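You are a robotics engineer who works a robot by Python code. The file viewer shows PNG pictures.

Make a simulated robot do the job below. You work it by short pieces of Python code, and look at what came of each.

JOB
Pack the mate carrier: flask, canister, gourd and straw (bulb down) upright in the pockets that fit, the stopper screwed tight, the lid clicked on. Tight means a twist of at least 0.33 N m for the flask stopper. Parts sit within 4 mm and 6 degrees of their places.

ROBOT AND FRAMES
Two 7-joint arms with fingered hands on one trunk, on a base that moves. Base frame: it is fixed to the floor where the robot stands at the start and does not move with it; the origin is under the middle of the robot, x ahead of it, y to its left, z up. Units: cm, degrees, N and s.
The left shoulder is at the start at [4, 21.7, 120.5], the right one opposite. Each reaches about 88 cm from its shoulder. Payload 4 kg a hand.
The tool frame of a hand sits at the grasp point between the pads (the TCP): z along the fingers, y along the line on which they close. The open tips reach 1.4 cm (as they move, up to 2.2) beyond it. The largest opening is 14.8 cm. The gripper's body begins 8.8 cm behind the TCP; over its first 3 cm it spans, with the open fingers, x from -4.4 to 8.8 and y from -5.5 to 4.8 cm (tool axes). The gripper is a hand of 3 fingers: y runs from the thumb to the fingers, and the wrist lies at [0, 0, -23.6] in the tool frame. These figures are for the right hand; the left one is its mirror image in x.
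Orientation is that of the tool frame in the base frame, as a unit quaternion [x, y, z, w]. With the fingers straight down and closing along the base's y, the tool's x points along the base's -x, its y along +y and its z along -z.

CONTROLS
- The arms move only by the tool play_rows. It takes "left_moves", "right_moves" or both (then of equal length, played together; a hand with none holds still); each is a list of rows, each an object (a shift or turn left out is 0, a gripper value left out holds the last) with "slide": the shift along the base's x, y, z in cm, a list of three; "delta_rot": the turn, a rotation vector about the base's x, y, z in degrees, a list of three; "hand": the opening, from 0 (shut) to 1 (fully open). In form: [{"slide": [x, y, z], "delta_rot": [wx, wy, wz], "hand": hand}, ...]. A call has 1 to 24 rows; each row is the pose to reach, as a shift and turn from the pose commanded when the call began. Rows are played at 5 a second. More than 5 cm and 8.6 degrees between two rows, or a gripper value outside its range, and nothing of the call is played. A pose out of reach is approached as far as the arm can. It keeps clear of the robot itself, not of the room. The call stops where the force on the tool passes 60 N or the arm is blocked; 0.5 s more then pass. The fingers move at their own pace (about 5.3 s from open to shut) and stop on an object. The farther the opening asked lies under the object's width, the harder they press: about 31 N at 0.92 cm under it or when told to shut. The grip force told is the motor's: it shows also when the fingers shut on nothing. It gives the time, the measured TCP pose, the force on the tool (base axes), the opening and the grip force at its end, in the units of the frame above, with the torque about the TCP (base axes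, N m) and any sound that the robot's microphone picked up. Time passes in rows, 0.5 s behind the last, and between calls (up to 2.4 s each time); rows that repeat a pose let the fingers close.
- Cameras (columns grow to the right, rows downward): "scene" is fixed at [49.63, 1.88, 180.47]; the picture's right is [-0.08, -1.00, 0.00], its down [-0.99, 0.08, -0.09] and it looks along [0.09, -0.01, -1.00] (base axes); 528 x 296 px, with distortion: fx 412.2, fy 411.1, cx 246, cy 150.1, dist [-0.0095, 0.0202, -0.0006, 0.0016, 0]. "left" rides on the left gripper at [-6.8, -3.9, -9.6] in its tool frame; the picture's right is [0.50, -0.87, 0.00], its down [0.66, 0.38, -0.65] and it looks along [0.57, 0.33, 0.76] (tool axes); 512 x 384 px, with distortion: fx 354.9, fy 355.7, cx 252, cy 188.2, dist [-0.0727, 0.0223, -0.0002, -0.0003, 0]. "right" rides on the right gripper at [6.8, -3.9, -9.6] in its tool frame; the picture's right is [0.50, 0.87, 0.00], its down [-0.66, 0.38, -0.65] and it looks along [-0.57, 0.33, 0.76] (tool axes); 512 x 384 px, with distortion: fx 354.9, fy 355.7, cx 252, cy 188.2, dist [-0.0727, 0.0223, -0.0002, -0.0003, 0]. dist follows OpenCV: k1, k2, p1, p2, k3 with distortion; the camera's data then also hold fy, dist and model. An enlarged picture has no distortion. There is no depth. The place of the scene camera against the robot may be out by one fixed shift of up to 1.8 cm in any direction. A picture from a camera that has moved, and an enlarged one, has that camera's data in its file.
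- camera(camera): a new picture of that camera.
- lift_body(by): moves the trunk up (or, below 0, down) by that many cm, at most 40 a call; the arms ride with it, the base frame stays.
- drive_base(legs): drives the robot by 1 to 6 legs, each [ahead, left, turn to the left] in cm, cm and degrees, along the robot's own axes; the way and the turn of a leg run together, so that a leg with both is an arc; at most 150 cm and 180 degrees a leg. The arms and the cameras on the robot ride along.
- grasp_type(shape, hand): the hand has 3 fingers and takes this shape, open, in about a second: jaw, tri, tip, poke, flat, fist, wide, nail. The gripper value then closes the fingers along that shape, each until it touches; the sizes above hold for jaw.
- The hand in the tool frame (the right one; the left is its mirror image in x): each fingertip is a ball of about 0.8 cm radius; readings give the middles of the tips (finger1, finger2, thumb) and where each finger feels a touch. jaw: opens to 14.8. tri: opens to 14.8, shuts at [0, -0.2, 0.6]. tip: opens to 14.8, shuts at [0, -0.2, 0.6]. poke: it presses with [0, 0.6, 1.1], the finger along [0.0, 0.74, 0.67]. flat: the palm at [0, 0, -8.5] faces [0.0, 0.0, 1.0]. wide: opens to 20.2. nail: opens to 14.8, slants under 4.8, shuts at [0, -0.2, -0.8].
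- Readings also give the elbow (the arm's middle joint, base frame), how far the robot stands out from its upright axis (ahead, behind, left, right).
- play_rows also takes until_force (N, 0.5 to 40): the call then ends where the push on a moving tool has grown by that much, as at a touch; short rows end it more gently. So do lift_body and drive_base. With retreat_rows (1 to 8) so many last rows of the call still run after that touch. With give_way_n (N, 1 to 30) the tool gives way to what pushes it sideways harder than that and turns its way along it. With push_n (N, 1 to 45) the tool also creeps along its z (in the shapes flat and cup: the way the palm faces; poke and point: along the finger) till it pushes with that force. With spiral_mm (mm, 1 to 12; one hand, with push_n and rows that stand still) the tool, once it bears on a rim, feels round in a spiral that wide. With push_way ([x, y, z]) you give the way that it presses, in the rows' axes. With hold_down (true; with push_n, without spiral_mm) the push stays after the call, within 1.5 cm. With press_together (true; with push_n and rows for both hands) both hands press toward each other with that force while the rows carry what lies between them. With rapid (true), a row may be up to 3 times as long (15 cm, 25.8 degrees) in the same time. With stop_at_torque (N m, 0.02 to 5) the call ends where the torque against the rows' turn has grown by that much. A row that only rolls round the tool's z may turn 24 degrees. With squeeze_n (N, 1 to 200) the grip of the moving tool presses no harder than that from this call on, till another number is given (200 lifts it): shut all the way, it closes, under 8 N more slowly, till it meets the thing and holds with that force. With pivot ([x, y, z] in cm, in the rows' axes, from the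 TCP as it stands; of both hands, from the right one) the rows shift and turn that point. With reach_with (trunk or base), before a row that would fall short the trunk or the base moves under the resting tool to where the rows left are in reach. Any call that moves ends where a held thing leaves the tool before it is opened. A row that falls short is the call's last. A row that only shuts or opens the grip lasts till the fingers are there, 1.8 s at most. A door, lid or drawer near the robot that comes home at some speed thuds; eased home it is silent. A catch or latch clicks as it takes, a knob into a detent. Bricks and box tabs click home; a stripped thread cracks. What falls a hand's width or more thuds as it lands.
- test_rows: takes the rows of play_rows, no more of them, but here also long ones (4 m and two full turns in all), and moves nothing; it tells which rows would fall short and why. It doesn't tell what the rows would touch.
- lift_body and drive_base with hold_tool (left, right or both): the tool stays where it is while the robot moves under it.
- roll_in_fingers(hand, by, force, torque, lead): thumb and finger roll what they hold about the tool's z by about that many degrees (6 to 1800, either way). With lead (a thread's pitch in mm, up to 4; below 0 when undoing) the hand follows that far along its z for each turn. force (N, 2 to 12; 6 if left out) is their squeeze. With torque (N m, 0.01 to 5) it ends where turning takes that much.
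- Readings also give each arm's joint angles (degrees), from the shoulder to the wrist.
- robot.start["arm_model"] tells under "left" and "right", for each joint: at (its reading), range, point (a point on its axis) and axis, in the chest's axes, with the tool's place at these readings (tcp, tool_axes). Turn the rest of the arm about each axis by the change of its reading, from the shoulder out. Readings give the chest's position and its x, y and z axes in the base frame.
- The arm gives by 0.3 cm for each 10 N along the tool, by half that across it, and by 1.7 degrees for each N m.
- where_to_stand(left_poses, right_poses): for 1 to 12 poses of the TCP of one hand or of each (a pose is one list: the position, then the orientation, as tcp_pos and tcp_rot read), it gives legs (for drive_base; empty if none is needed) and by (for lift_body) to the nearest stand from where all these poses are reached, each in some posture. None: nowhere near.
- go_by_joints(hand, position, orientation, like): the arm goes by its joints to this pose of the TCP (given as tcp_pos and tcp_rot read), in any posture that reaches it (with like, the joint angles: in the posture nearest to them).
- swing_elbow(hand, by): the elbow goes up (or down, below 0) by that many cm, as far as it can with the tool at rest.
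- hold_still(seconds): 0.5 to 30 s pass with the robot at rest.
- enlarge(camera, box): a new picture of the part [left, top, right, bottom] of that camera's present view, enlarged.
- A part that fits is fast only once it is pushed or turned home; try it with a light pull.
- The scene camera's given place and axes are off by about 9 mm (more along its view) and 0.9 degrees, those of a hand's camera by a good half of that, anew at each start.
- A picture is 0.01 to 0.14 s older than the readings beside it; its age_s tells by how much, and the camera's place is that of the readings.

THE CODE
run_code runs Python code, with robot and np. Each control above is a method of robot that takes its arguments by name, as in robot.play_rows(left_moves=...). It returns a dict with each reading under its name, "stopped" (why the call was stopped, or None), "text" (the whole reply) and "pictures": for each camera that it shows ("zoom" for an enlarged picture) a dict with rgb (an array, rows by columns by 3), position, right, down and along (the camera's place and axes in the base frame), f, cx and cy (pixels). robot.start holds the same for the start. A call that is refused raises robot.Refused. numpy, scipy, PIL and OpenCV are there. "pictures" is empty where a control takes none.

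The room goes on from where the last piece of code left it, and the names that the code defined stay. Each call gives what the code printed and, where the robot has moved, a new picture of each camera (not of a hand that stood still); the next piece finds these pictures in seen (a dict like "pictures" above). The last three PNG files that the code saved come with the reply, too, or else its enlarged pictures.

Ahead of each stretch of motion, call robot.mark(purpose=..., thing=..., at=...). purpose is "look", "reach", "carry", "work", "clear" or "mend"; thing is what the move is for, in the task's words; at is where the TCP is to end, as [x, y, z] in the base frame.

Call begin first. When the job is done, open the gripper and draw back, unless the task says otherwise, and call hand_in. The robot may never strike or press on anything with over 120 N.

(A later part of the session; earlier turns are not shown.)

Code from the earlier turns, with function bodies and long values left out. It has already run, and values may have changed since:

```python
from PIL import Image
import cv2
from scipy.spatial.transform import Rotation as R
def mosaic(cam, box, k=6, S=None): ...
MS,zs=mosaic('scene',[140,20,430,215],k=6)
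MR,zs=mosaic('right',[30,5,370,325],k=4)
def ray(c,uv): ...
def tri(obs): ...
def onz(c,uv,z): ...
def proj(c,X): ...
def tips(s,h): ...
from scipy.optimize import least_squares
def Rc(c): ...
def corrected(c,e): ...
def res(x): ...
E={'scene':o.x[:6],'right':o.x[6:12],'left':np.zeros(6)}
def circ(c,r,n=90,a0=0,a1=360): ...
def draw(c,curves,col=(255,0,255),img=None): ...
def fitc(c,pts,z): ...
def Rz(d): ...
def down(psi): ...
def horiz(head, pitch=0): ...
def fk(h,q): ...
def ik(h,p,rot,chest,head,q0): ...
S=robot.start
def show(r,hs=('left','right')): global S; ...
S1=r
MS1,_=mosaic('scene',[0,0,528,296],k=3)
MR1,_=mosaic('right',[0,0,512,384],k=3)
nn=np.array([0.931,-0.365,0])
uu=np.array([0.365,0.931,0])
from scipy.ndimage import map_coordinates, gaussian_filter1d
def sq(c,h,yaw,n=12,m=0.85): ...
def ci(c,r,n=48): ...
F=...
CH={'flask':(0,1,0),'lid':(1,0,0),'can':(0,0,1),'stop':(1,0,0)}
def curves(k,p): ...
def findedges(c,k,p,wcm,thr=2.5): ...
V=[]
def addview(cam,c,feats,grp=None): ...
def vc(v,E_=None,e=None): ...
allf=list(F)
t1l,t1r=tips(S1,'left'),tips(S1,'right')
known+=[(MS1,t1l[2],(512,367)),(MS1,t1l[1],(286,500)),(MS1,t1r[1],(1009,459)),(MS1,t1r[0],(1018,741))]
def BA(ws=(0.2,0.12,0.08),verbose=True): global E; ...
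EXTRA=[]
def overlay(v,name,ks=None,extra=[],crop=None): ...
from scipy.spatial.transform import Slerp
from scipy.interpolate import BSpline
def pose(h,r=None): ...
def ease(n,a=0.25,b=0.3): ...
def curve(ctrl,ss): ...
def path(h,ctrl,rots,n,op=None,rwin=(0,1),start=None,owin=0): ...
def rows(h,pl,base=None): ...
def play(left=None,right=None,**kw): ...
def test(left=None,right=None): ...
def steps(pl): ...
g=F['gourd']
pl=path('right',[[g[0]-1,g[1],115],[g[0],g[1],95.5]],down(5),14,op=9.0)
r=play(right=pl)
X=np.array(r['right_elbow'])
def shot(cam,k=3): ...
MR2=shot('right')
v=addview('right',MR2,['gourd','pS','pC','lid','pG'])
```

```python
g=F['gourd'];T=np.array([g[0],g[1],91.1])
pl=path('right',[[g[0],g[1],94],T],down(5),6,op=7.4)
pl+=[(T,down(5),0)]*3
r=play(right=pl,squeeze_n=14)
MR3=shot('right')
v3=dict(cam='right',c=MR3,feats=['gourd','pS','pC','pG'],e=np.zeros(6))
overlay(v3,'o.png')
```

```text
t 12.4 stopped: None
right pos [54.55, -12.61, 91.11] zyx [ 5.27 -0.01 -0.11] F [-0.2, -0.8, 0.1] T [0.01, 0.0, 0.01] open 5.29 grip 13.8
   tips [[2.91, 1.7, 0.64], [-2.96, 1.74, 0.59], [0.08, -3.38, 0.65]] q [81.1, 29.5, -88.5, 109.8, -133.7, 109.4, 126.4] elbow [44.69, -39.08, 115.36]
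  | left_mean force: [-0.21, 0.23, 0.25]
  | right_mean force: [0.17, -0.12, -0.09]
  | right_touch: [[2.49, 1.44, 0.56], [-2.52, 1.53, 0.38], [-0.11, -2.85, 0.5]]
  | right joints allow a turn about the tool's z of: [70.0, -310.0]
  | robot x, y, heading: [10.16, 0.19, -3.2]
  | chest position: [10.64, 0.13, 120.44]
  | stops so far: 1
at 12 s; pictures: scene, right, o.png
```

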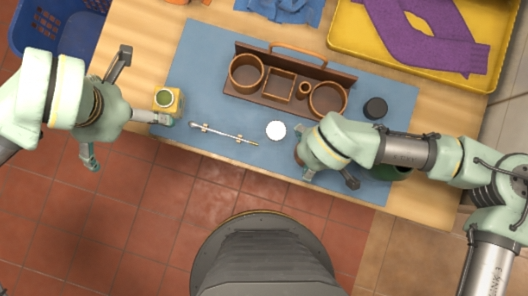

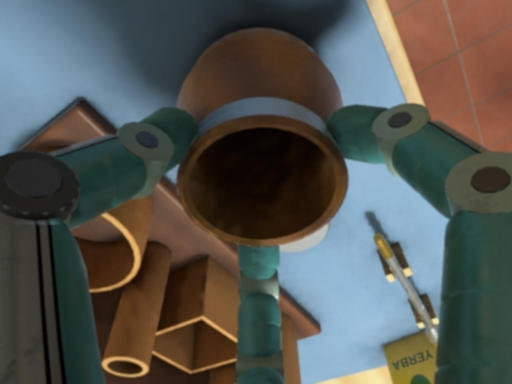

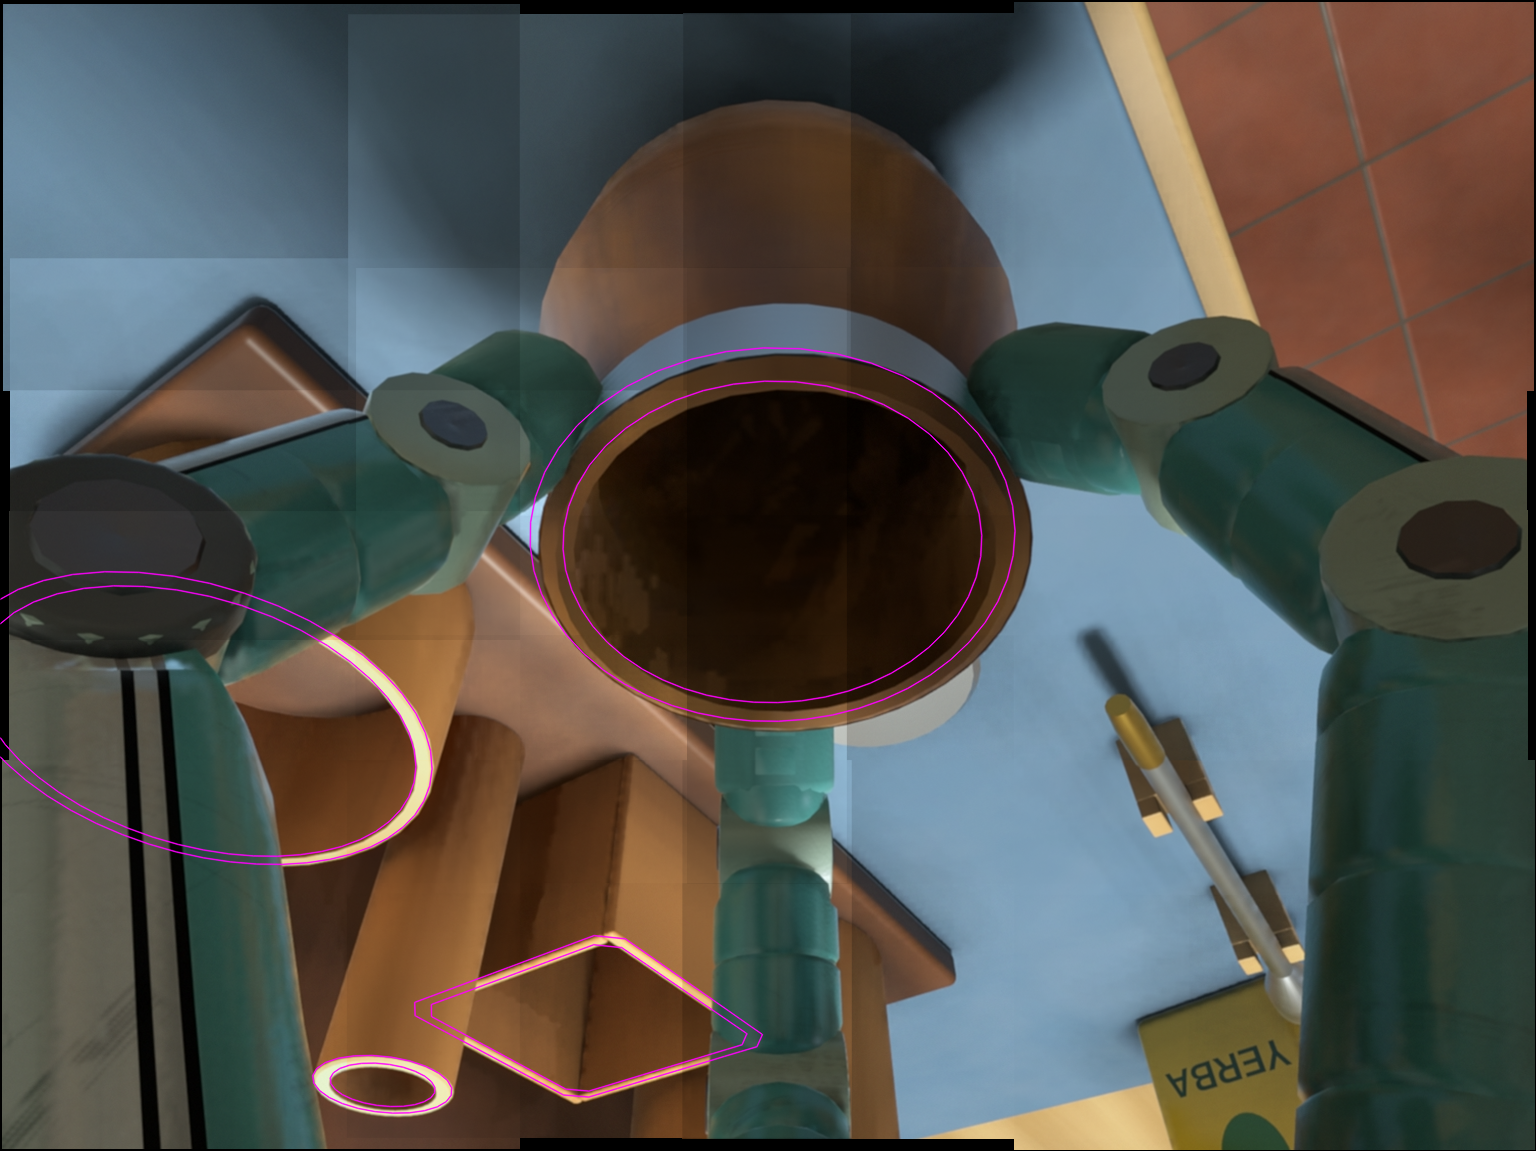

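```python
pg=F['pG']
robot.mark(purpose='carry',thing='gourd',at=[66.4,-17.4,91.9])
pl=path('right',[[g[0],g[1],99.5],[pg[0],pg[1],99.5],[pg[0],pg[1],96.6]],down(5),14)
pl+=[pl[-1]]
r=play(right=pl)
MR4=shot('right')
def fit_held(v,k,p0,ws=(0.35,0.15,0.08),free=(0,1,2)):
    c=vc(v);p=np.array(p0,float);free=list(free)
    for w in ws:
        ob=findedges(c,k,p,w,thr=1.0)
        def f(x):
            q=p.copy();q[free]=x;cu=curves(k,q)
            return np.concatenate([((proj(c,cu[j][0][idx])-Q)*n).sum(1) for _,j,idx,Q,n in ob])
        o=least_squares(f,p[free],loss='cauchy',f_scale=1.5);p[free]=o.x
    print(k,p,'n',len(o.fun),'med',np.median(np.abs(o.fun)).round(2))
    return p
v4=dict(cam='right',c=MR4,feats=['pS','pC','pG','pF'],e=np.zeros(6))
p3=fit_held(v3,'gourd',F['gourd']);P,Rr=pose('right',MR3['S']);print(Rr.inv().apply(p3[:3]-P))
P,Rr=pose('right');p4=fit_held(v4,'gourd',np.r_[P+[0,0,.5],F['gourd'][3:]]);print(Rr.inv().apply(p4[:3]-P))
overlay(v4,'o.png',extra=[circ(p4[:3],p4[4]),circ(p4[:3]-[0,0,4.3],3.75)])
```

```text
t 15.6 stopped: None
right pos [66.38, -17.46, 96.56] zyx [4.59 0.13 0.34] F [-0.3, 0.8, -1.1] T [-0.02, -0.02, -0.04] open 5.29 grip 14.4
   tips [[2.91, 1.7, 0.64], [-2.96, 1.74, 0.59], [0.08, -3.38, 0.65]] q [89.7, 26.4, -89.5, 80.5, -125.4, 109.4, 100.8] elbow [46.04, -37.32, 120.54]
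  | right_touch: [[2.46, 1.46, 0.48], [-2.5, 1.47, 0.56], [-0.09, -2.77, 0.55]]
  | right joints allow a turn about the tool's z of: [90.0, -280.0]
  | robot x, y, heading: [10.16, 0.19, -3.2]
  | chest position: [10.73, 0.11, 120.42]
  | stops so far: 1
gourd [ 54.49 -12.51  91.67   2.58   2.98] n 89 med 0.28
[ 0.05  0.1  -0.56]
gourd [ 66.52 -17.3   97.22   2.58   2.98] n 93 med 0.5
[-0.15  0.15 -0.66]
at 16 s; pictures: scene, right, o.png
```

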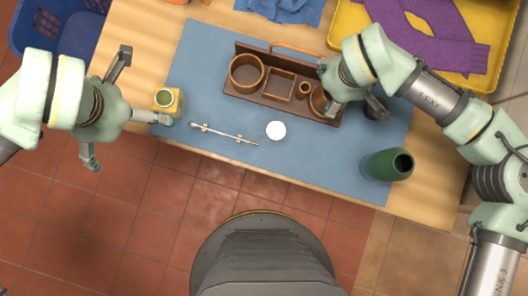

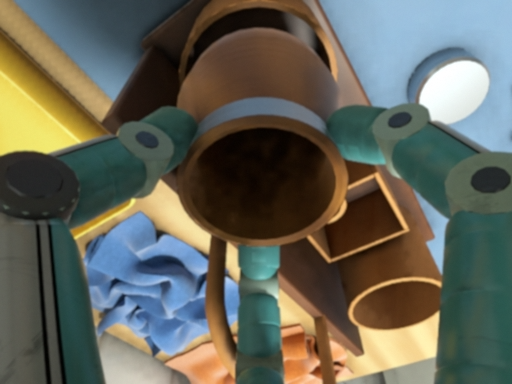

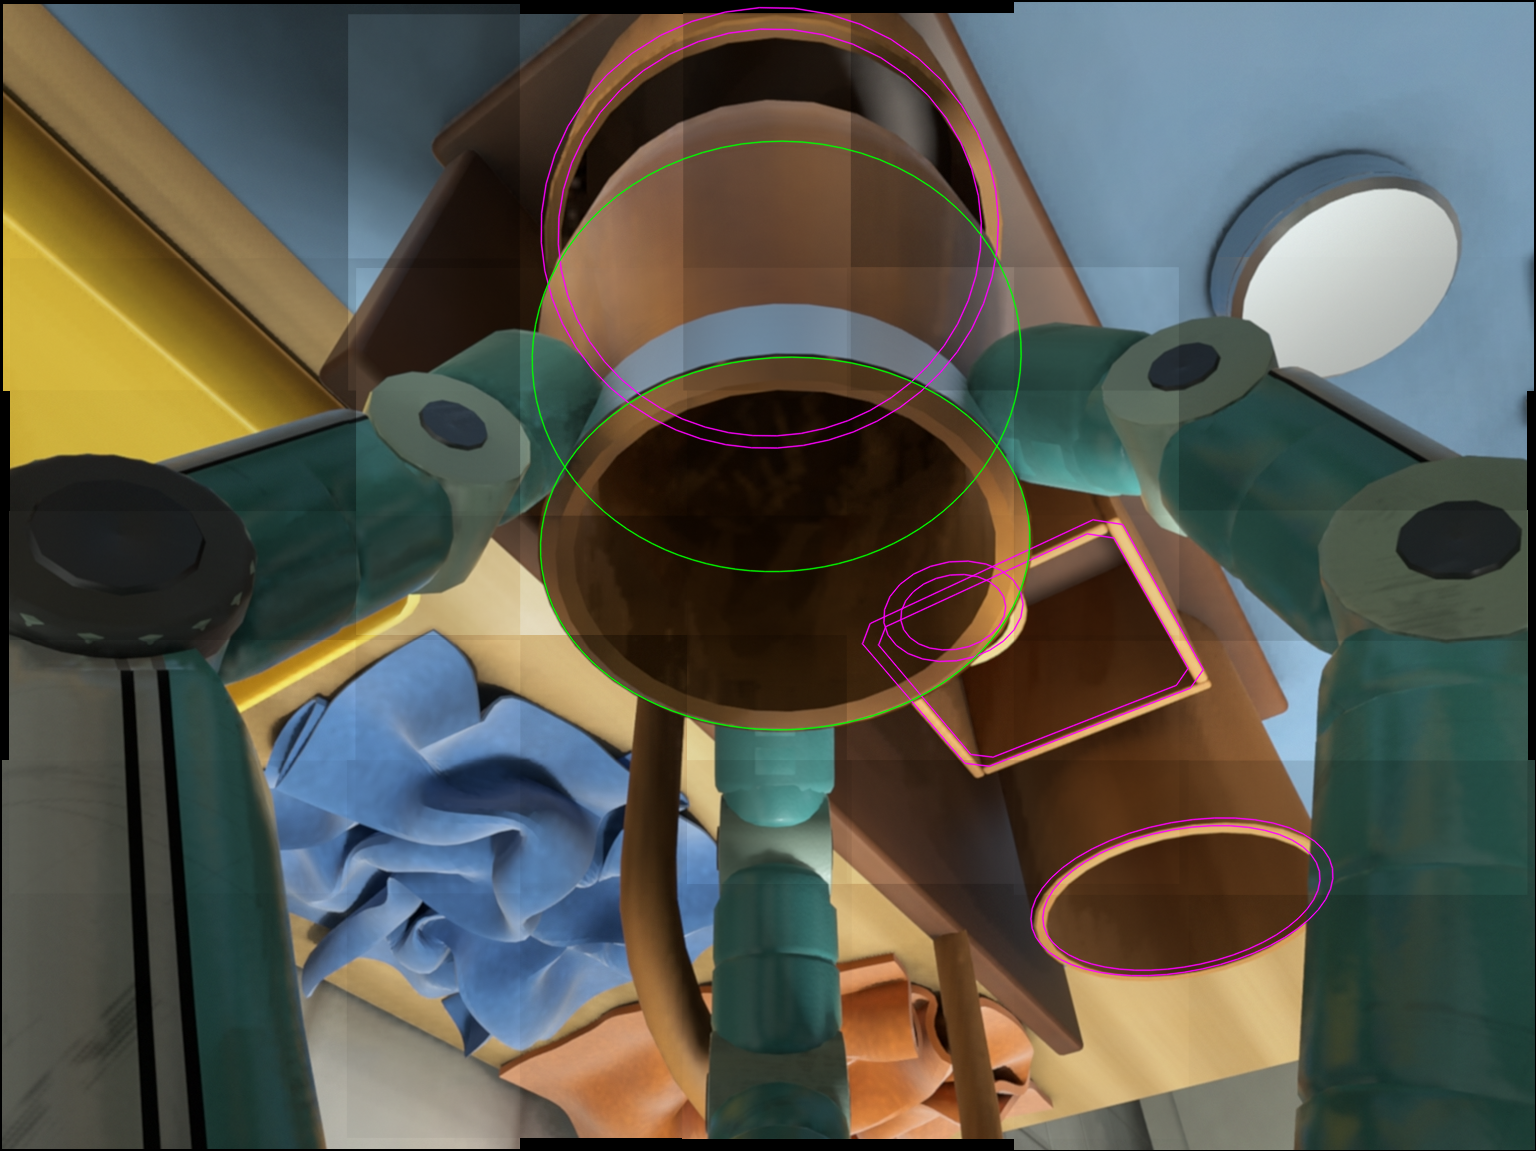

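```python
import inspect
for m in (MR1,MR2,MR3,MR4):
    P,Rr=pose('right',m.get('S',S1));print(Rr.inv().apply(m['position']-P),Rr.inv().apply(m['along']).round(4)*100,Rr.inv().apply(m['right']).round(4)*100)
VSD=np.array([.06,.06,.06,.22,.22,.22])
def BA(ws=(0.2,0.12,0.08),verbose=True):
    global E
    ks=list(F);cams=['scene','right','left']
    for w in ws:
        obs=[[o for k in v['feats'] for o in findedges(vc(v),k,F[k],w)] for v in V]
        def unpack(x):
            E_={c:x[6*i:6*i+6] for i,c in enumerate(cams)};i=18
            ev=x[i:i+6*len(V)].reshape(-1,6);i+=6*len(V);F_={}
            for k in ks:F_[k]=x[i:i+len(F[k])];i+=len(F[k])
            return E_,ev,F_
        x0=np.concatenate([E[c] for c in cams]+[v['e'] for v in V]+[F[k] for k in ks])
        def res(x,rep=False):
            E_,ev,F_=unpack(x);cu={k:curves(k,F_[k]) for k in ks};r=[]
            for v,e,ob in zip(V,ev,obs):
                c=vc(v,E_,e);rr=[]
                for k,j,idx,q,n in ob:
                    d=((proj(c,cu[k][j][0][idx])-q)*n).sum(1)/c['f']/(0.0004 if v['cam']=='scene' else 0.001)
                    r.append(np.sign(d)*np.sqrt(np.log1p(d*d))*0.7);rr.append(d)
                if rep and rr: print(v['cam'],len(np.concatenate(rr)),round(np.median(np.abs(np.concatenate(rr))),2),e)
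                r.append(e/(VSD if v['cam']!='scene' else 1e-3))
            for c,X,uv in known: r.append((proj(corrected(c,E_['scene']),X)[0]-uv)/c['f']/0.002)
            r.append(E_['scene']/[1.3,1.3,1.3,.55,.55,.55])
            for c in cams[1:]: r.append(E_[c]/0.3)
            r.append((x-x0)[18+6*len(V):]/3)
            for fn in EXTRA: r.append(np.atleast_1d(fn(E_,F_)))
            return np.concatenate(r)
        o=least_squares(res,x0,max_nfev=12)
        E,ev,F_=unpack(o.x)
        for v,e in zip(V,ev): v['e']=e
        F.update(F_)
    if verbose:
        res(o.x,True);print(E)
        sd=unpack(np.sqrt(np.diag(np.linalg.inv(o.jac.T@o.jac))))[2]
        for k in ks: print(k,F[k],'sd',sd[k][:3])
def locate(v,ws=(0.3,0.15,0.08)):
    for w in ws:
        ob=[o for k in v['feats'] for o in findedges(vc(v),k,F[k],w)];cu={k:curves(k,F[k]) for k in v['feats']}
        def f(e):
            c=vc(v,None,e);d=np.concatenate([((proj(c,cu[k][j][0][idx])-q)*n).sum(1) for k,j,idx,q,n in ob])/c['f']/0.001
            return np.r_[np.sign(d)*np.sqrt(np.log1p(d*d))*0.7,e/VSD]
        v['e']=least_squares(f,v['e']).x
    print('view',v['e'],sum(len(o[2]) for o in ob))
locate(v3);locate(v4);V.extend([v3,v4]);BA(ws=(0.1,0.08))
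p3=fit_held(v3,'gourd',p3,ws=(0.15,0.08,0.05))
c3,c4=vc(v3),vc(v4)
pc=Rc(c3).T@(p3[:3]-c3['position']);p4[:3]=c4['position']+Rc(c4)@pc
print('gourd now',p4,'pocket',F['pG'])
overlay(v4,'o.png',extra=[circ(p4[:3],p4[4]),circ(p4[:3]-[0,0,4.9],3.75)])
```

```text
[ 6.85 -3.76 -9.56] [-56.67  32.81  75.58] [50.14 86.52  0.02]
[ 6.74 -3.83 -9.72] [-56.6   32.81  75.64] [49.89 86.67 -0.28]
[ 6.84 -3.85 -9.77] [-56.59  32.61  75.72] [49.78 86.72 -0.15]
[ 6.62 -3.83 -9.82] [-56.61  32.96  75.55] [50.25 86.46 -0.07]
view [-0.21 -0.15  0.08 -0.2   0.26 -0.43] 240
view [-0.05 -0.09 -0.01  0.16 -0.07  0.04] 192
scene 672 0.24 [-0.  0.  0. -0. -0. -0.]
right 551 0.18 [-0.03  0.04 -0.01  0.03 -0.05  0.04]
right 623 0.23 [0.05 0.09 0.   0.01 0.06 0.1 ]
right 306 0.32 [ 0.09  0.03 -0.04  0.07 -0.11  0.06]
right 240 0.49 [-0.13 -0.08  0.04 -0.15  0.24 -0.33]
right 192 0.29 [ 0.02 -0.07 -0.02  0.15 -0.04  0.12]
{'scene': array([ 0.55,  1.03, -0.75, -0.31, -0.8 , -0.13]), 'right': array([-0.38, -0.08, -0.44,  0.21,  0.17, -0.01]), 'left': array([-0., -0., -0., -0., -0.,  0.])}
pF [73.45  0.77 92.41  3.51  3.83] sd [0.09 0.07 0.19]
pG [ 66.37 -17.35  88.64   3.91   4.22] sd [0.09 0.07 0.19]
pS [ 68.58 -11.69  92.93   0.98   1.29] sd [0.08 0.07 0.19]
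pC [ 70.62  -6.47  89.59   2.94   3.24 -21.3 ] sd [0.09 0.07 0.19]
gourd [ 54.53 -12.61  91.67   2.57   2.97] sd [0.07 0.06 0.19]
lid [60.65 -5.23 85.03  2.3 ] sd [0.08 0.06 0.2 ]
can [68.46 18.93 93.54  1.78  2.05] sd [0.08 0.07 0.19]
flask [ 50.33 -27.3  103.48   1.77   2.09] sd [0.07 0.08 0.18]
stop [ 64.   -28.83  86.42   2.29] sd [0.1  0.09 0.2 ]
gourd [ 54.54 -12.6   91.65   2.58   2.98] n 89 med 0.29
gourd now [ 66.49 -17.35  97.18   2.58   2.98] pocket [ 66.37 -17.35  88.64   3.91   4.22]
at 16 s; pictures: o.png
```

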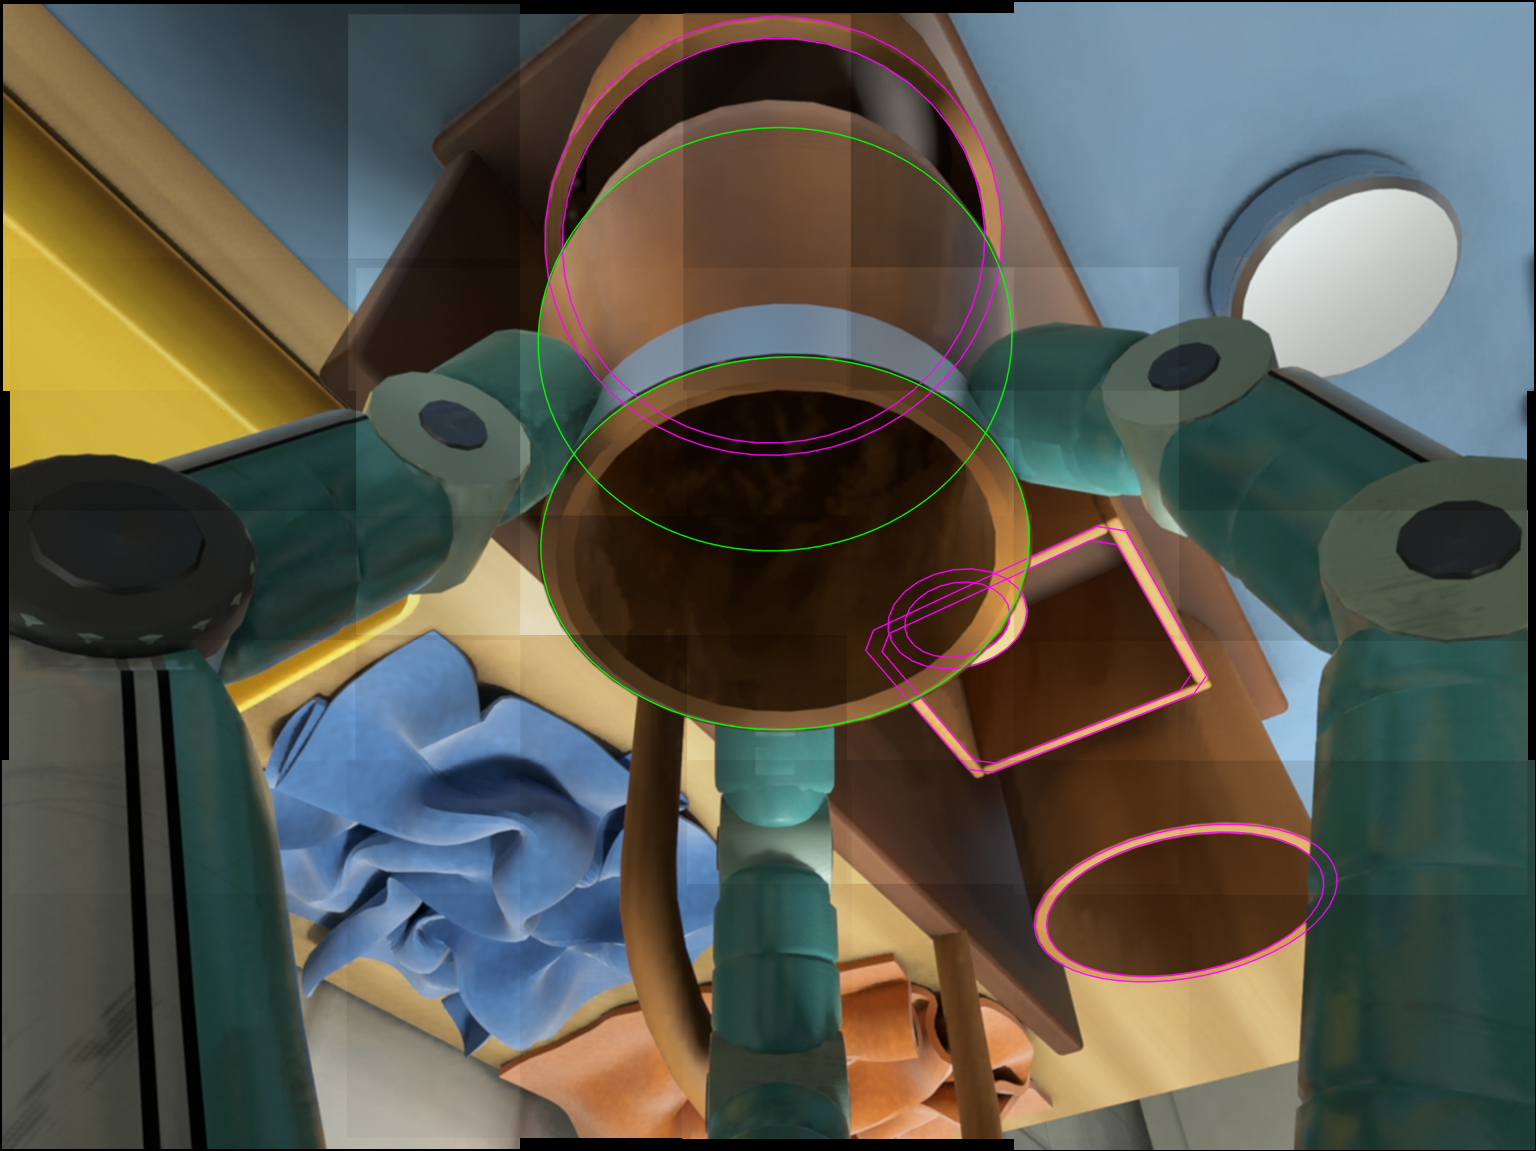

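```python
P,Rr=pose('right')
pl=[(np.array([P[0]-0.08,P[1],z]),Rr,None) for z in np.r_[np.linspace(P[2]-0.5,92.6,8),92.3,92.05,91.8,91.55,91.3]]
r=play(right=pl,until_force=4)
```

```text
t 18.5 stopped: stopped in row 12 (right hand): the force on the tool changed by as much as was asked; the commanded pose now lies on the row's line, as far along as the tool got
right pos [66.37, -17.63, 92.27] zyx [4.59 0.13 0.34] F [-1.0, -0.3, 0.6] T [0.02, 0.02, 0.03] open 5.31 grip 14.1
   tips [[2.95, 1.65, 0.49], [-2.96, 1.74, 0.59], [0.0, -3.25, 0.5]] q [85.2, 26.3, -89.7, 80.2, -127.2, 105.4, 102.6] elbow [46.08, -37.3, 117.65]
  | right_touch: [[2.52, 1.45, 0.52], [-2.58, 1.42, 0.5], [0.0, -2.82, 0.46]]
  | right joints allow a turn about the tool's z of: [90.0, -280.0]
  | robot x, y, heading: [10.16, 0.19, -3.2]
  | chest position: [10.75, 0.12, 120.42]
  | stops so far: 1
  | stopped in row 12 (right hand): the force on the tool changed by as much as was asked; the commanded pose now lies on the row's line, as far along as the tool got
at 19 s; pictures: scene, right
```

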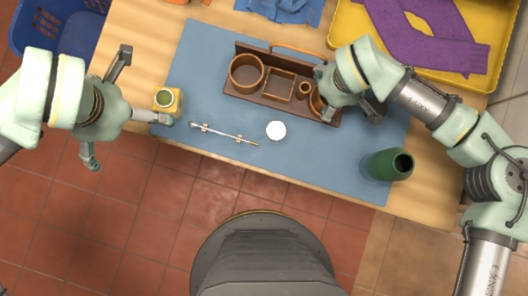

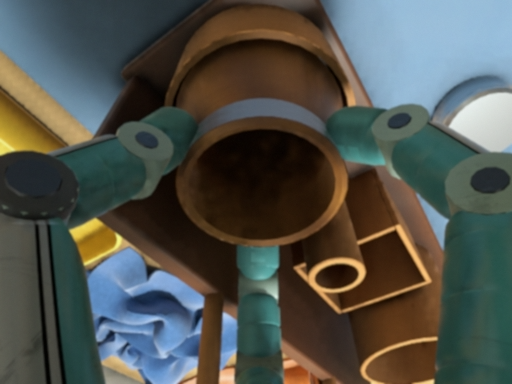

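```python
cs=vc(V[0]);cr=vc(V[1]);cr1=vc(V[2]);cr2=vc(V[3])
print('sq bottom FR',tri([(cs,(884,511)),(cr,(641,751)),(cr1,(701,476)),(cr2,(640,634))]))
print('mat corner',tri([(cs,(52,675)),(cr,(1314,936)),(cr1,(1233,616))]))
print('can bottom BR',tri([(cs,(275,462)),(cr,(1066,967)),(cr1,(1029,651)),(cr2,(1104,915))]))
print('stip',tri([(cs,(708,748)),(cr,(911,689)),(cr1,(922,411)),(cr2,(1066,581)),(vc(v3),(1119,708))]))
for a,b,c_,d,e in[((600,695),(966,767),(963,476),(1104,694),(1157,822)),((591,727),(990,748),(984,461),(1148,679),(1207,807)),((393,630),(1080,879),(1050,569),(1194,839),(1241,965)),((384,661),(1104,867),(1071,558),(1234,827),(1293,953))]:
    print('post',tri([(cs,a),(cr,b),(cr1,c_),(cr2,d)]))
MR5=shot('right');v5=dict(cam='right',c=MR5,feats=['pS','pC','pG','pF'],e=np.zeros(6));locate(v5)
p5=fit_held(v5,'gourd',np.r_[pose('right')[0]+[0.05,0.15,.65],F['gourd'][3:]])
overlay(v5,'o.png',ks=['pS','pC','pG','pF','lid'],extra=[circ(p5[:3],p5[4])])
```

```text
sq bottom FR (array([66.44, -8.36, 84.85]), [0.05, 0.05, 0.07, 0.05])
mat corner (array([62.61, 25.16, 83.39]), [0.02, 0.07, 0.06])
can bottom BR (array([70.42, 15.78, 83.55]), [0.13, 0.04, 0.07, 0.03])
stip (array([57.51, -0.68, 85.75]), [0.07, 0.02, 0.11, 0.01, 0.07])
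post (array([59.86,  3.31, 85.86]), [0.03, 0.02, 0.03, 0.02])
post (array([58.62,  3.73, 85.86]), [0.03, 0.14, 0.03, 0.11])
post (array([63.01, 11.17, 85.85]), [0.02, 0.02, 0.06, 0.06])
post (array([61.8 , 11.61, 85.94]), [0.03, 0.01, 0.04, 0.02])
view [ 0.07  0.09 -0.07  0.02 -0.07  0.02] 197
gourd [ 66.41 -17.38  92.89   2.57   2.97] n 96 med 0.55
at 19 s; pictures: o.png
```

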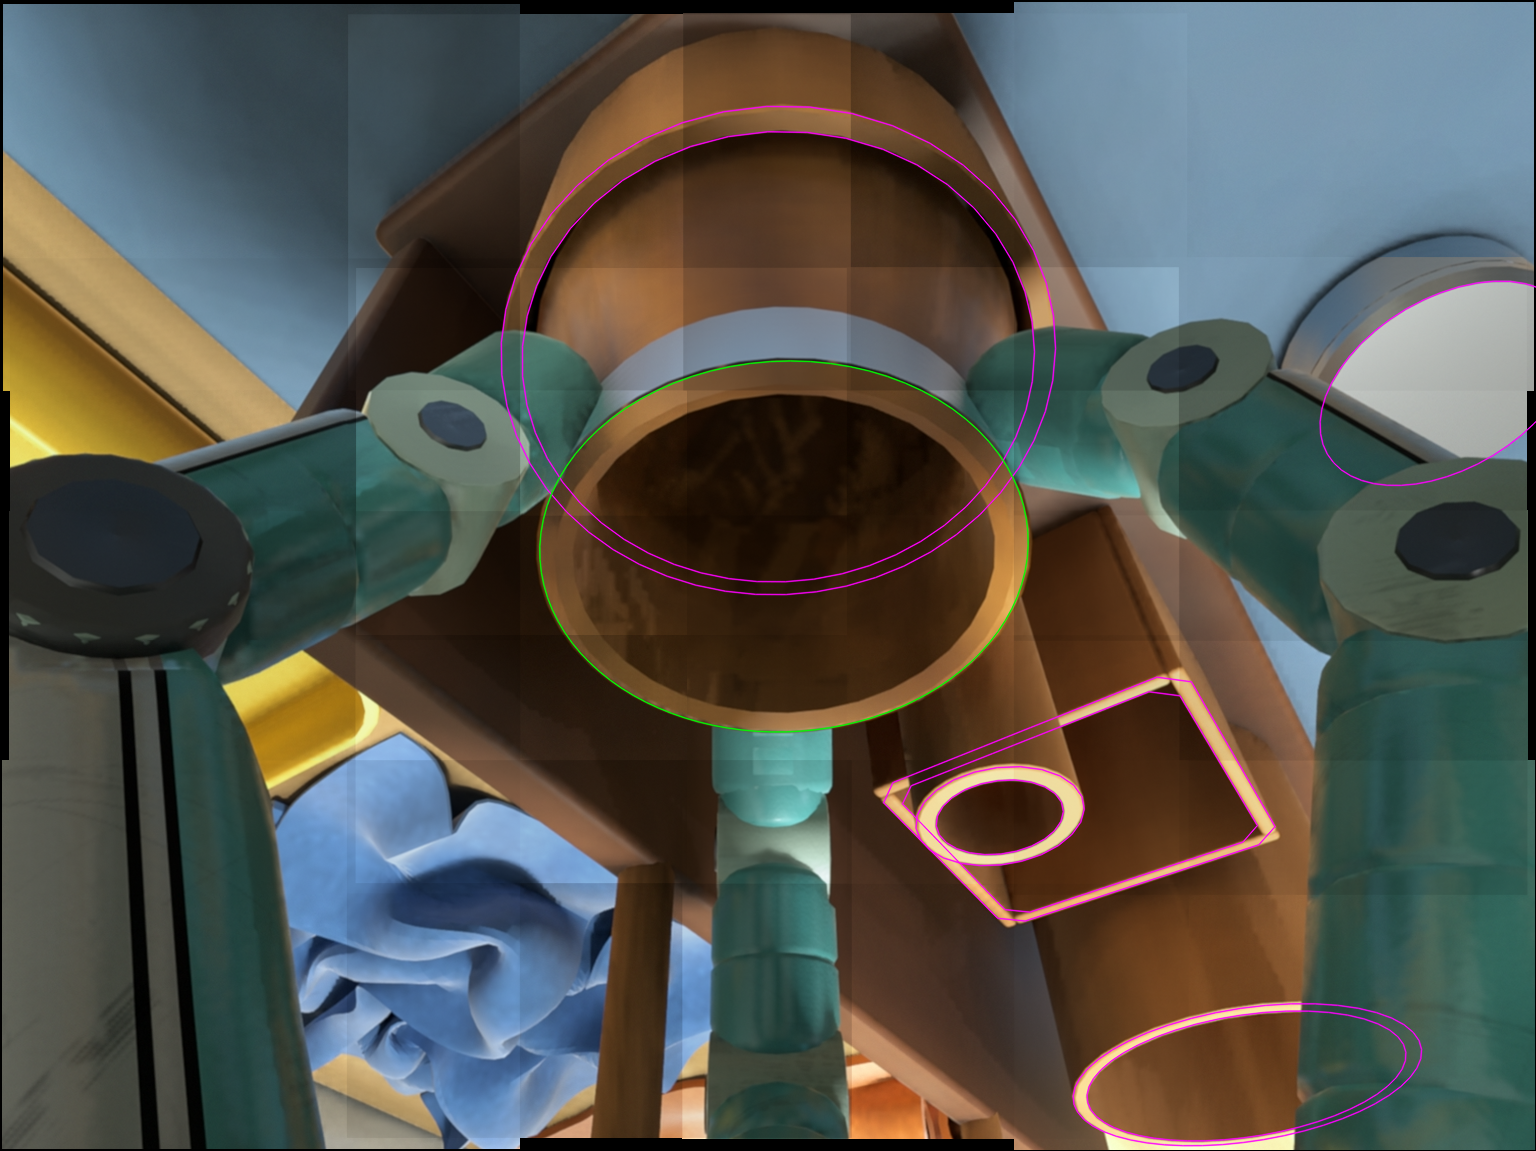

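```python
ZM=83.4
def horizR(head,roll=0):  # right hand, tool x up
    return horiz(head)*R.from_euler('z',180+roll,degrees=True)
def nu(X): return np.array([X@nn,X@uu,X[2]]).round(1)
fl=F['flask'][:3].copy()
def ik_sw(h,p,rot,chest,head,q0,q2):
    pc=Rz(-head).apply(np.array(p)-chest);rc=Rz(-head)*rot
    def f(q):
        a,b,_=fk(h,q);return np.r_[a-pc,np.degrees((b*rc.inv()).as_rotvec())*0.5,0.05*(q[2]-q2)]
    o=least_squares(f,q0);return o.x,np.linalg.norm(o.fun[:6])
chest=np.array([15.3,-0.7,120.4]);hd=-25
for head in(-10,5,20):
  for back in (0,10):
    rot=horizR(head);p=np.r_[fl[:2],92.5]-rot.apply([0,-1.3,0.6+back])
    q=np.array([0,15,-20,125,-150,40,-100.])
    for q2 in(-10,-25,-40,-55,-70):
        q,e=ik_sw('right',p,rot,chest,hd,q,q2);pts=fk('right',q)[2]
        print(head,back,q.round(0),round(e,2),'elbow',nu(Rz(hd).apply(pts[3])+chest),'wrist',nu(Rz(hd).apply(pts[5])+chest),pts[5].round(0))
```

```text
-10 0 [ -21.   -1.  -10.  132. -171.   26. -116.] 0.0 elbow [  6.5 -15.1  85.3] wrist [ 33.4 -13.1  92.5] [ 20. -17. -28.]
-10 0 [ -16.   16.  -25.  132. -220.   30.  -61.] 0.0 elbow [  9.2 -25.3  85.6] wrist [ 33.4 -13.1  92.5] [ 20. -17. -28.]
-10 0 [  -7.   28.  -40.  132. -243.   45.  -39.] 0.0 elbow [ 13.9 -32.5  87.4] wrist [ 33.4 -13.1  92.5] [ 20. -17. -28.]
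-10 0 [   3.   36.  -55.  132. -253.   59.  -30.] 0.0 elbow [ 18.9 -36.9  89.8] wrist [ 33.4 -13.1  92.5] [ 20. -17. -28.]
-10 0 [  15.   41.  -70.  132. -259.   72.  -27.] 0.0 elbow [ 23.7 -39.3  92.3] wrist [ 33.4 -13.1  92.5] [ 20. -17. -28.]
-10 10 [ -39.    6.  -10.  140. -165.   13. -113.] 0.0 elbow [ -4.  -18.8  90.2] wrist [ 23.6 -15.1  92.5] [ 10. -19. -28.]
-10 10 [ -33.   23.  -25.  140. -245.   25.  -36.] 0.0 elbow [ -0.6 -29.   90.4] wrist [ 23.6 -15.1  92.5] [ 10. -19. -28.]
-10 10 [ -25.   35.  -40.  140. -262.   44.  -26.] 0.0 elbow [  4.7 -35.7  91.3] wrist [ 23.6 -15.1  92.5] [ 10. -19. -28.]
-10 10 [ -14.   43.  -55.  140. -270.   60.  -24.] 0.0 elbow [ 10.1 -39.5  92.4] wrist [ 23.6 -15.1  92.5] [ 10. -19. -28.]
-10 10 [  -2.   47.  -70.  140. -276.   73.  -25.] 0.0 elbow [ 15.  -41.7  93.5] wrist [ 23.6 -15.1  92.5] [ 10. -19. -28.]
5 0 [ -16.   14.  -10.  129. -144.   28. -126.] 0.0 elbow [  9.4 -25.   85.5] wrist [ 35.8 -19.   92.5] [ 23. -23. -28.]
5 0 [ -11.   30.  -25.  129. -192.   19.  -67.] 0.0 elbow [ 12.4 -33.7  88.1] wrist [ 35.7 -19.   92.5] [ 23. -23. -28.]
5 0 [  -2.   40.  -40.  129. -231.   28.  -27.] 0.0 elbow [ 16.4 -39.1  91.3] wrist [ 35.7 -19.   92.5] [ 23. -23. -28.]
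5 0 [   8.   47.  -55.  129. -246.   39.  -13.] 0.0 elbow [ 20.4 -42.3  94.3] wrist [ 35.7 -19.   92.5] [ 23. -23. -28.]
5 0 [  19.   51.  -70.  129. -253.   49.   -7.] 0.0 elbow [ 24.1 -44.   96.9] wrist [ 35.7 -19.   92.5] [ 23. -23. -28.]
5 10 [ -33.   31.  -10.  137. -150.    8. -104.] 0.0 elbow [  1.1 -34.3  92.2] wrist [ 26.8 -23.4  92.5] [ 14. -28. -28.]
5 10 [ -27.   45.  -25.  137. -253.   19.   -4.] 0.0 elbow [  5.5 -41.3  95.4] wrist [ 26.8 -23.4  92.5] [ 14. -28. -28.]
5 10 [ -18.   54.  -40.  137. -265.   33.    3.] 0.0 elbow [ 10.  -45.1  97.9] wrist [ 26.8 -23.4  92.5] [ 14. -28. -28.]
5 10 [  -7.   60.  -55.  137. -270.   45.    4.] 0.0 elbow [ 13.9 -47.1  99.8] wrist [ 26.8 -23.4  92.5] [ 14. -28. -28.]
5 10 [   4.   63.  -70.  137. -274.   54.    3.] 0.0 elbow [ 17.2 -48.1 101.3] wrist [ 26.8 -23.4  92.5] [ 14. -28. -28.]
20 0 [ -10.   25.  -10.  123. -110.   33. -150.] 0.0 elbow [ 13.2 -31.6  87. ] wrist [ 39.6 -24.   92.5] [ 27. -27. -28.]
20 0 [  -5.   38.  -25.  123. -113.   12. -131.] 0.0 elbow [ 15.8 -38.6  90.9] wrist [ 39.6 -24.   92.5] [ 27. -27. -28.]
20 0 [   4.   48.  -40.  123. -228.    6.   -7.] 0.0 elbow [ 19.  -42.8  94.6] wrist [ 39.5 -24.   92.5] [ 27. -27. -28.]
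20 0 [  13.   53.  -55.  123. -259.   17.   21.] 0.0 elbow [ 22.1 -45.2  97.8] wrist [ 39.5 -24.   92.5] [ 27. -27. -28.]
20 0 [  24.   57.  -70.  123. -265.   27.   25.] 0.0 elbow [ 25.  -46.5 100.5] wrist [ 39.5 -24.   92.5] [ 27. -27. -28.]
20 10 [ -25.   46.  -10.  127.  -50.   15. -193.] 0.0 elbow [  7.  -42.4  96. ] wrist [ 32.1 -30.6  92.5] [ 20. -34. -28.]
20 10 [ -19.   58.  -25.  127.   34.   13. -273.] 0.0 elbow [ 10.8 -47.  100.3] wrist [ 32.  -30.6  92.5] [ 20. -34. -28.]
20 10 [ -10.   65.  -40.  127.   58.   23. -301.] 0.0 elbow [ 14.1 -49.2 103.2] wrist [ 32.  -30.6  92.5] [ 20. -34. -28.]
20 10 [   1.   69.  -55.  127.   64.   31. -310.] 0.0 elbow [ 16.7 -50.2 105.2] wrist [ 32.  -30.6  92.5] [ 20. -34. -28.]
20 10 [  13.   71.  -70.  127.   67.   37. -315.] 0.0 elbow [ 18.9 -50.8 106.7] wrist [ 32.  -30.6  92.5] [ 20. -34. -28.]
at 19 s; pictures: none, as the robot has not moved
```

```python
V.append(v5)
P,Rr=pose('right')
robot.mark(purpose='clear',thing='gourd',at=[63,-21.5,103])
plr=[(P,Rr,6.6)]*2+path('right',[[P[0],P[1],96],[P[0]-2.5,P[1]+0.5,102],[62.5,-21.5,104]],down(8.6),11,op=6.6)
r=play(right=plr)
print('elbow',nu(np.array(r['right_elbow'])))
ld=F['lid']
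robot.mark(purpose='reach',thing='lid',at=[60.7,-5.2,84.9])
pll=path('left',[[ld[0]-0.5,ld[1]+1,108],[ld[0],ld[1],89.5]],down(130),23,op=7.0)
print(steps(pll));test(left=pll)
```

```text
t 22.4 stopped: None
right pos [62.39, -21.52, 103.85] zyx [ 8.49 -0.21  0.25] F [0.0, 0.0, -0.2] T [0.03, 0.0, 0.01] open 6.56 grip 0.1
   tips [[3.49, 1.97, 0.62], [-3.56, 2.0, 0.61], [-0.01, -4.2, 0.59]] q [98.3, 34.9, -89.6, 91.9, -121.9, 116.0, 96.7] elbow [42.72, -42.01, 125.08]
  | right joints allow a turn about the tool's z of: [100.0, -270.0]
  | robot x, y, heading: [10.16, 0.19, -3.2]
  | chest position: [10.69, 0.08, 120.42]
  | stops so far: 1
elbow [ 55.1 -23.5 125.1]
(np.float64(2.2300447589079835), np.float64(7.415401704821847))
every row is in reach
left fingertips at the last pose, as now bent (base frame): [[52.8, -2.5, 89.1], [61.9, -13.4, 89.1], [66.8, -0.1, 89.1]]
at 22 s; pictures: scene, right
```

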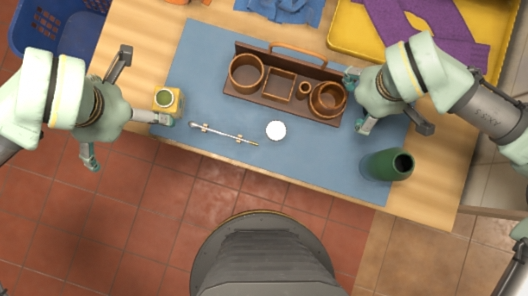

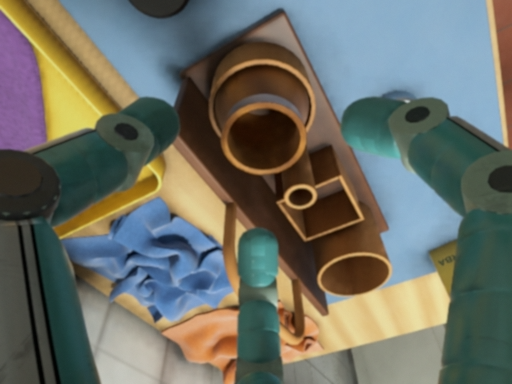

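```python
MR6=shot('right');v6=dict(cam='right',c=MR6,feats=['pS','pC','pG','pF'],e=np.zeros(6));locate(v6)
F['gourd2']=fit_held(v6,'gourd',p5);v6['feats'].append('gourd2');V.append(v6)
MS2,_=mosaic('scene',[140,20,430,215],k=6);addview('scene',MS2,['gourd2'])
r=play(left=pll)
ML2=shot('left');w2=dict(cam='left',c=ML2,feats=['lid','pG','gourd2','stop','pS','pC'],e=np.zeros(6))
overlay(w2,'o.png',ks=list(F))
```

```text
view [ 0.07 -0.02 -0.02  0.1   0.05  0.13] 290
gourd [ 66.35 -17.38  92.93   2.57   2.97] n 96 med 0.49
t 28.3 stopped: None
left pos [60.47, -5.37, 89.66] zyx [129.84   0.26   0.25] F [-0.9, 0.7, 0.4] T [-0.01, 0.01, -0.02] open 6.98 grip 0.0
   tips [[-3.68, 2.11, 0.61], [3.65, 2.11, 0.61], [-0.02, -4.31, 0.6]] q [76.0, 7.5, -81.7, 82.9, -143.4, 116.1, 78.4] elbow [51.11, 21.44, 112.12]
  | left joints allow a turn about the tool's z of: [260.0, -100.0]
  | robot x, y, heading: [10.16, 0.19, -3.2]
  | chest position: [10.71, -0.07, 120.54]
  | stops so far: 1
at 28 s; pictures: scene, left, o.png
```

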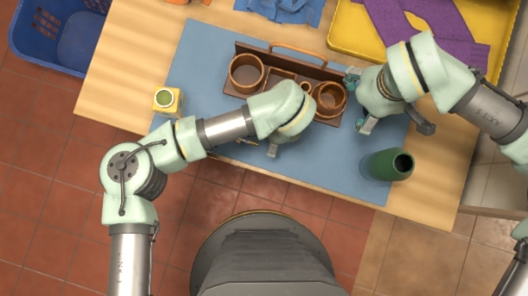

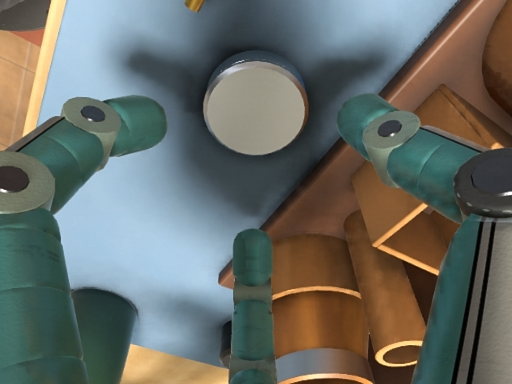

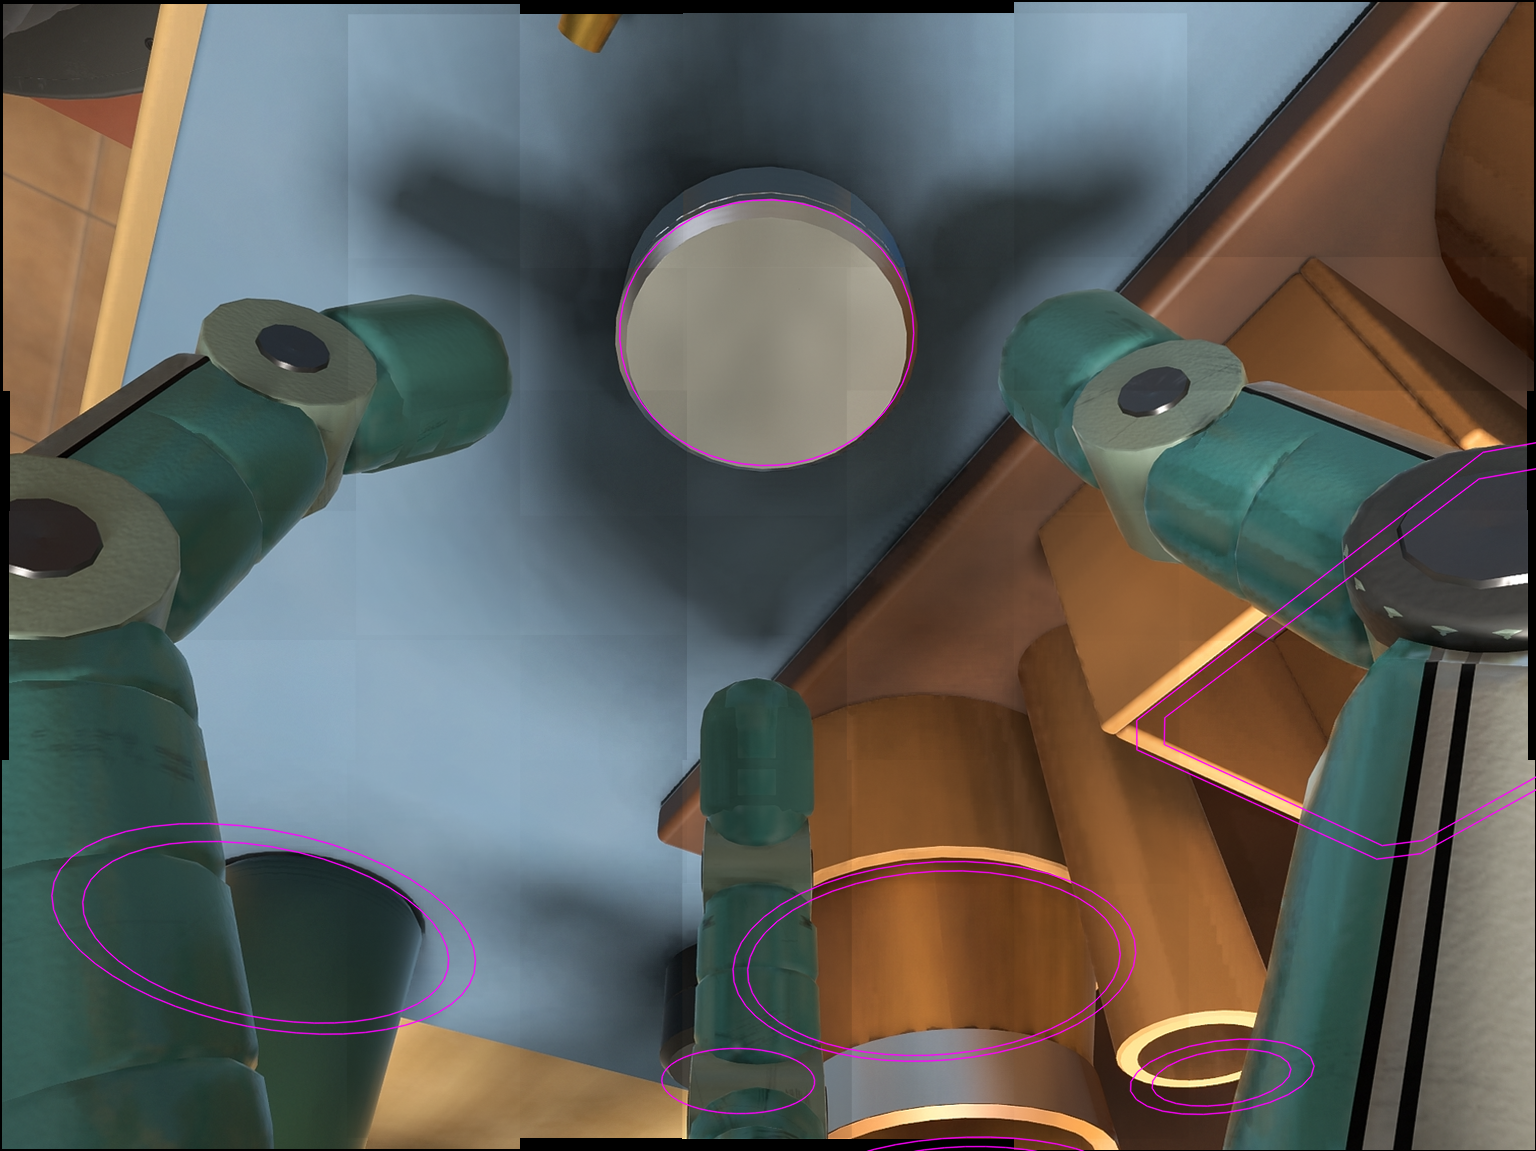

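```python
pc=F['pC'];cFR=pc[:3]+Rz(pc[5]).apply([-pc[4],-pc[4],0])
pts=[(F['lid'][:3],(766,349)),(F['pS'][:3],(1208,1052)),(cFR,(1100,728)),(np.array([57.45,-0.8,85.72]),(582,35))]
def f(e):
    c=corrected(ML2,e);return np.r_[np.concatenate([(proj(c,X)[0]-uv)/4 for X,uv in pts]),e/0.35]
o=least_squares(f,np.zeros(6));print(o.x,o.fun);E['left']=o.x
w2['feats']=['lid','pG','gourd2','pS','pC']
locate(w2,ws=(0.15,0.1,0.06));V.append(w2);BA(ws=(0.08,))
overlay(w2,'o.png')
```

```text
[-0.05  0.04 -0.66  0.02 -0.01  0.21] [ 0.52  0.59 -0.57  0.26  0.4  -0.06 -0.28 -0.61 -0.15  0.1  -1.88  0.05 -0.02  0.59]
view [ 0.05 -0.05 -0.07 -0.08 -0.08  0.08] 125
scene 672 0.24 [-0.  0.  0. -0. -0. -0.]
right 551 0.19 [-0.03  0.03 -0.02  0.01 -0.04  0.02]
right 623 0.22 [ 0.04  0.09 -0.01 -0.    0.07  0.09]
right 305 0.33 [ 0.07  0.01 -0.01  0.07 -0.1   0.06]
right 240 0.48 [-0.15 -0.11  0.07 -0.16  0.26 -0.32]
right 192 0.28 [-0.01 -0.07  0.01  0.14 -0.06  0.07]
right 197 0.48 [ 0.02  0.07 -0.03  0.01 -0.06 -0.01]
right 385 0.27 [ 0.05 -0.02 -0.01  0.08  0.01  0.09]
scene 92 0.22 [ 0. -0. -0.  0.  0.  0.]
left 145 0.32 [ 0.   -0.   -0.02 -0.02 -0.06  0.08]
{'scene': array([ 0.53,  1.01, -0.72, -0.34, -0.77, -0.13]), 'right': array([-0.4 , -0.19, -0.35,  0.25,  0.15,  0.01]), 'left': array([ 0.03, -0.12, -0.54, -0.04, -0.11,  0.15])}
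pF [73.5   0.75 92.19  3.52  3.84] sd [0.07 0.06 0.16]
pG [ 66.41 -17.4   88.41   3.92   4.24] sd [0.08 0.07 0.16]
pS [ 68.62 -11.73  92.72   0.98   1.3 ] sd [0.07 0.06 0.15]
pC [ 70.66  -6.51  89.37   2.94   3.25 -21.3 ] sd [0.07 0.06 0.16]
gourd [ 54.53 -12.65  91.47   2.58   2.98] sd [0.07 0.06 0.16]
lid [60.66 -5.26 84.82  2.3 ] sd [0.07 0.06 0.16]
can [68.49 18.96 93.33  1.79  2.05] sd [0.07 0.06 0.16]
flask [ 50.33 -27.37 103.3    1.78   2.09] sd [0.07 0.07 0.16]
stop [ 64.02 -28.91  86.2    2.29] sd [0.09 0.08 0.17]
gourd2 [ 66.4  -17.4   92.67   2.58   2.99] sd [0.07 0.07 0.16]
at 28 s; pictures: o.png
```

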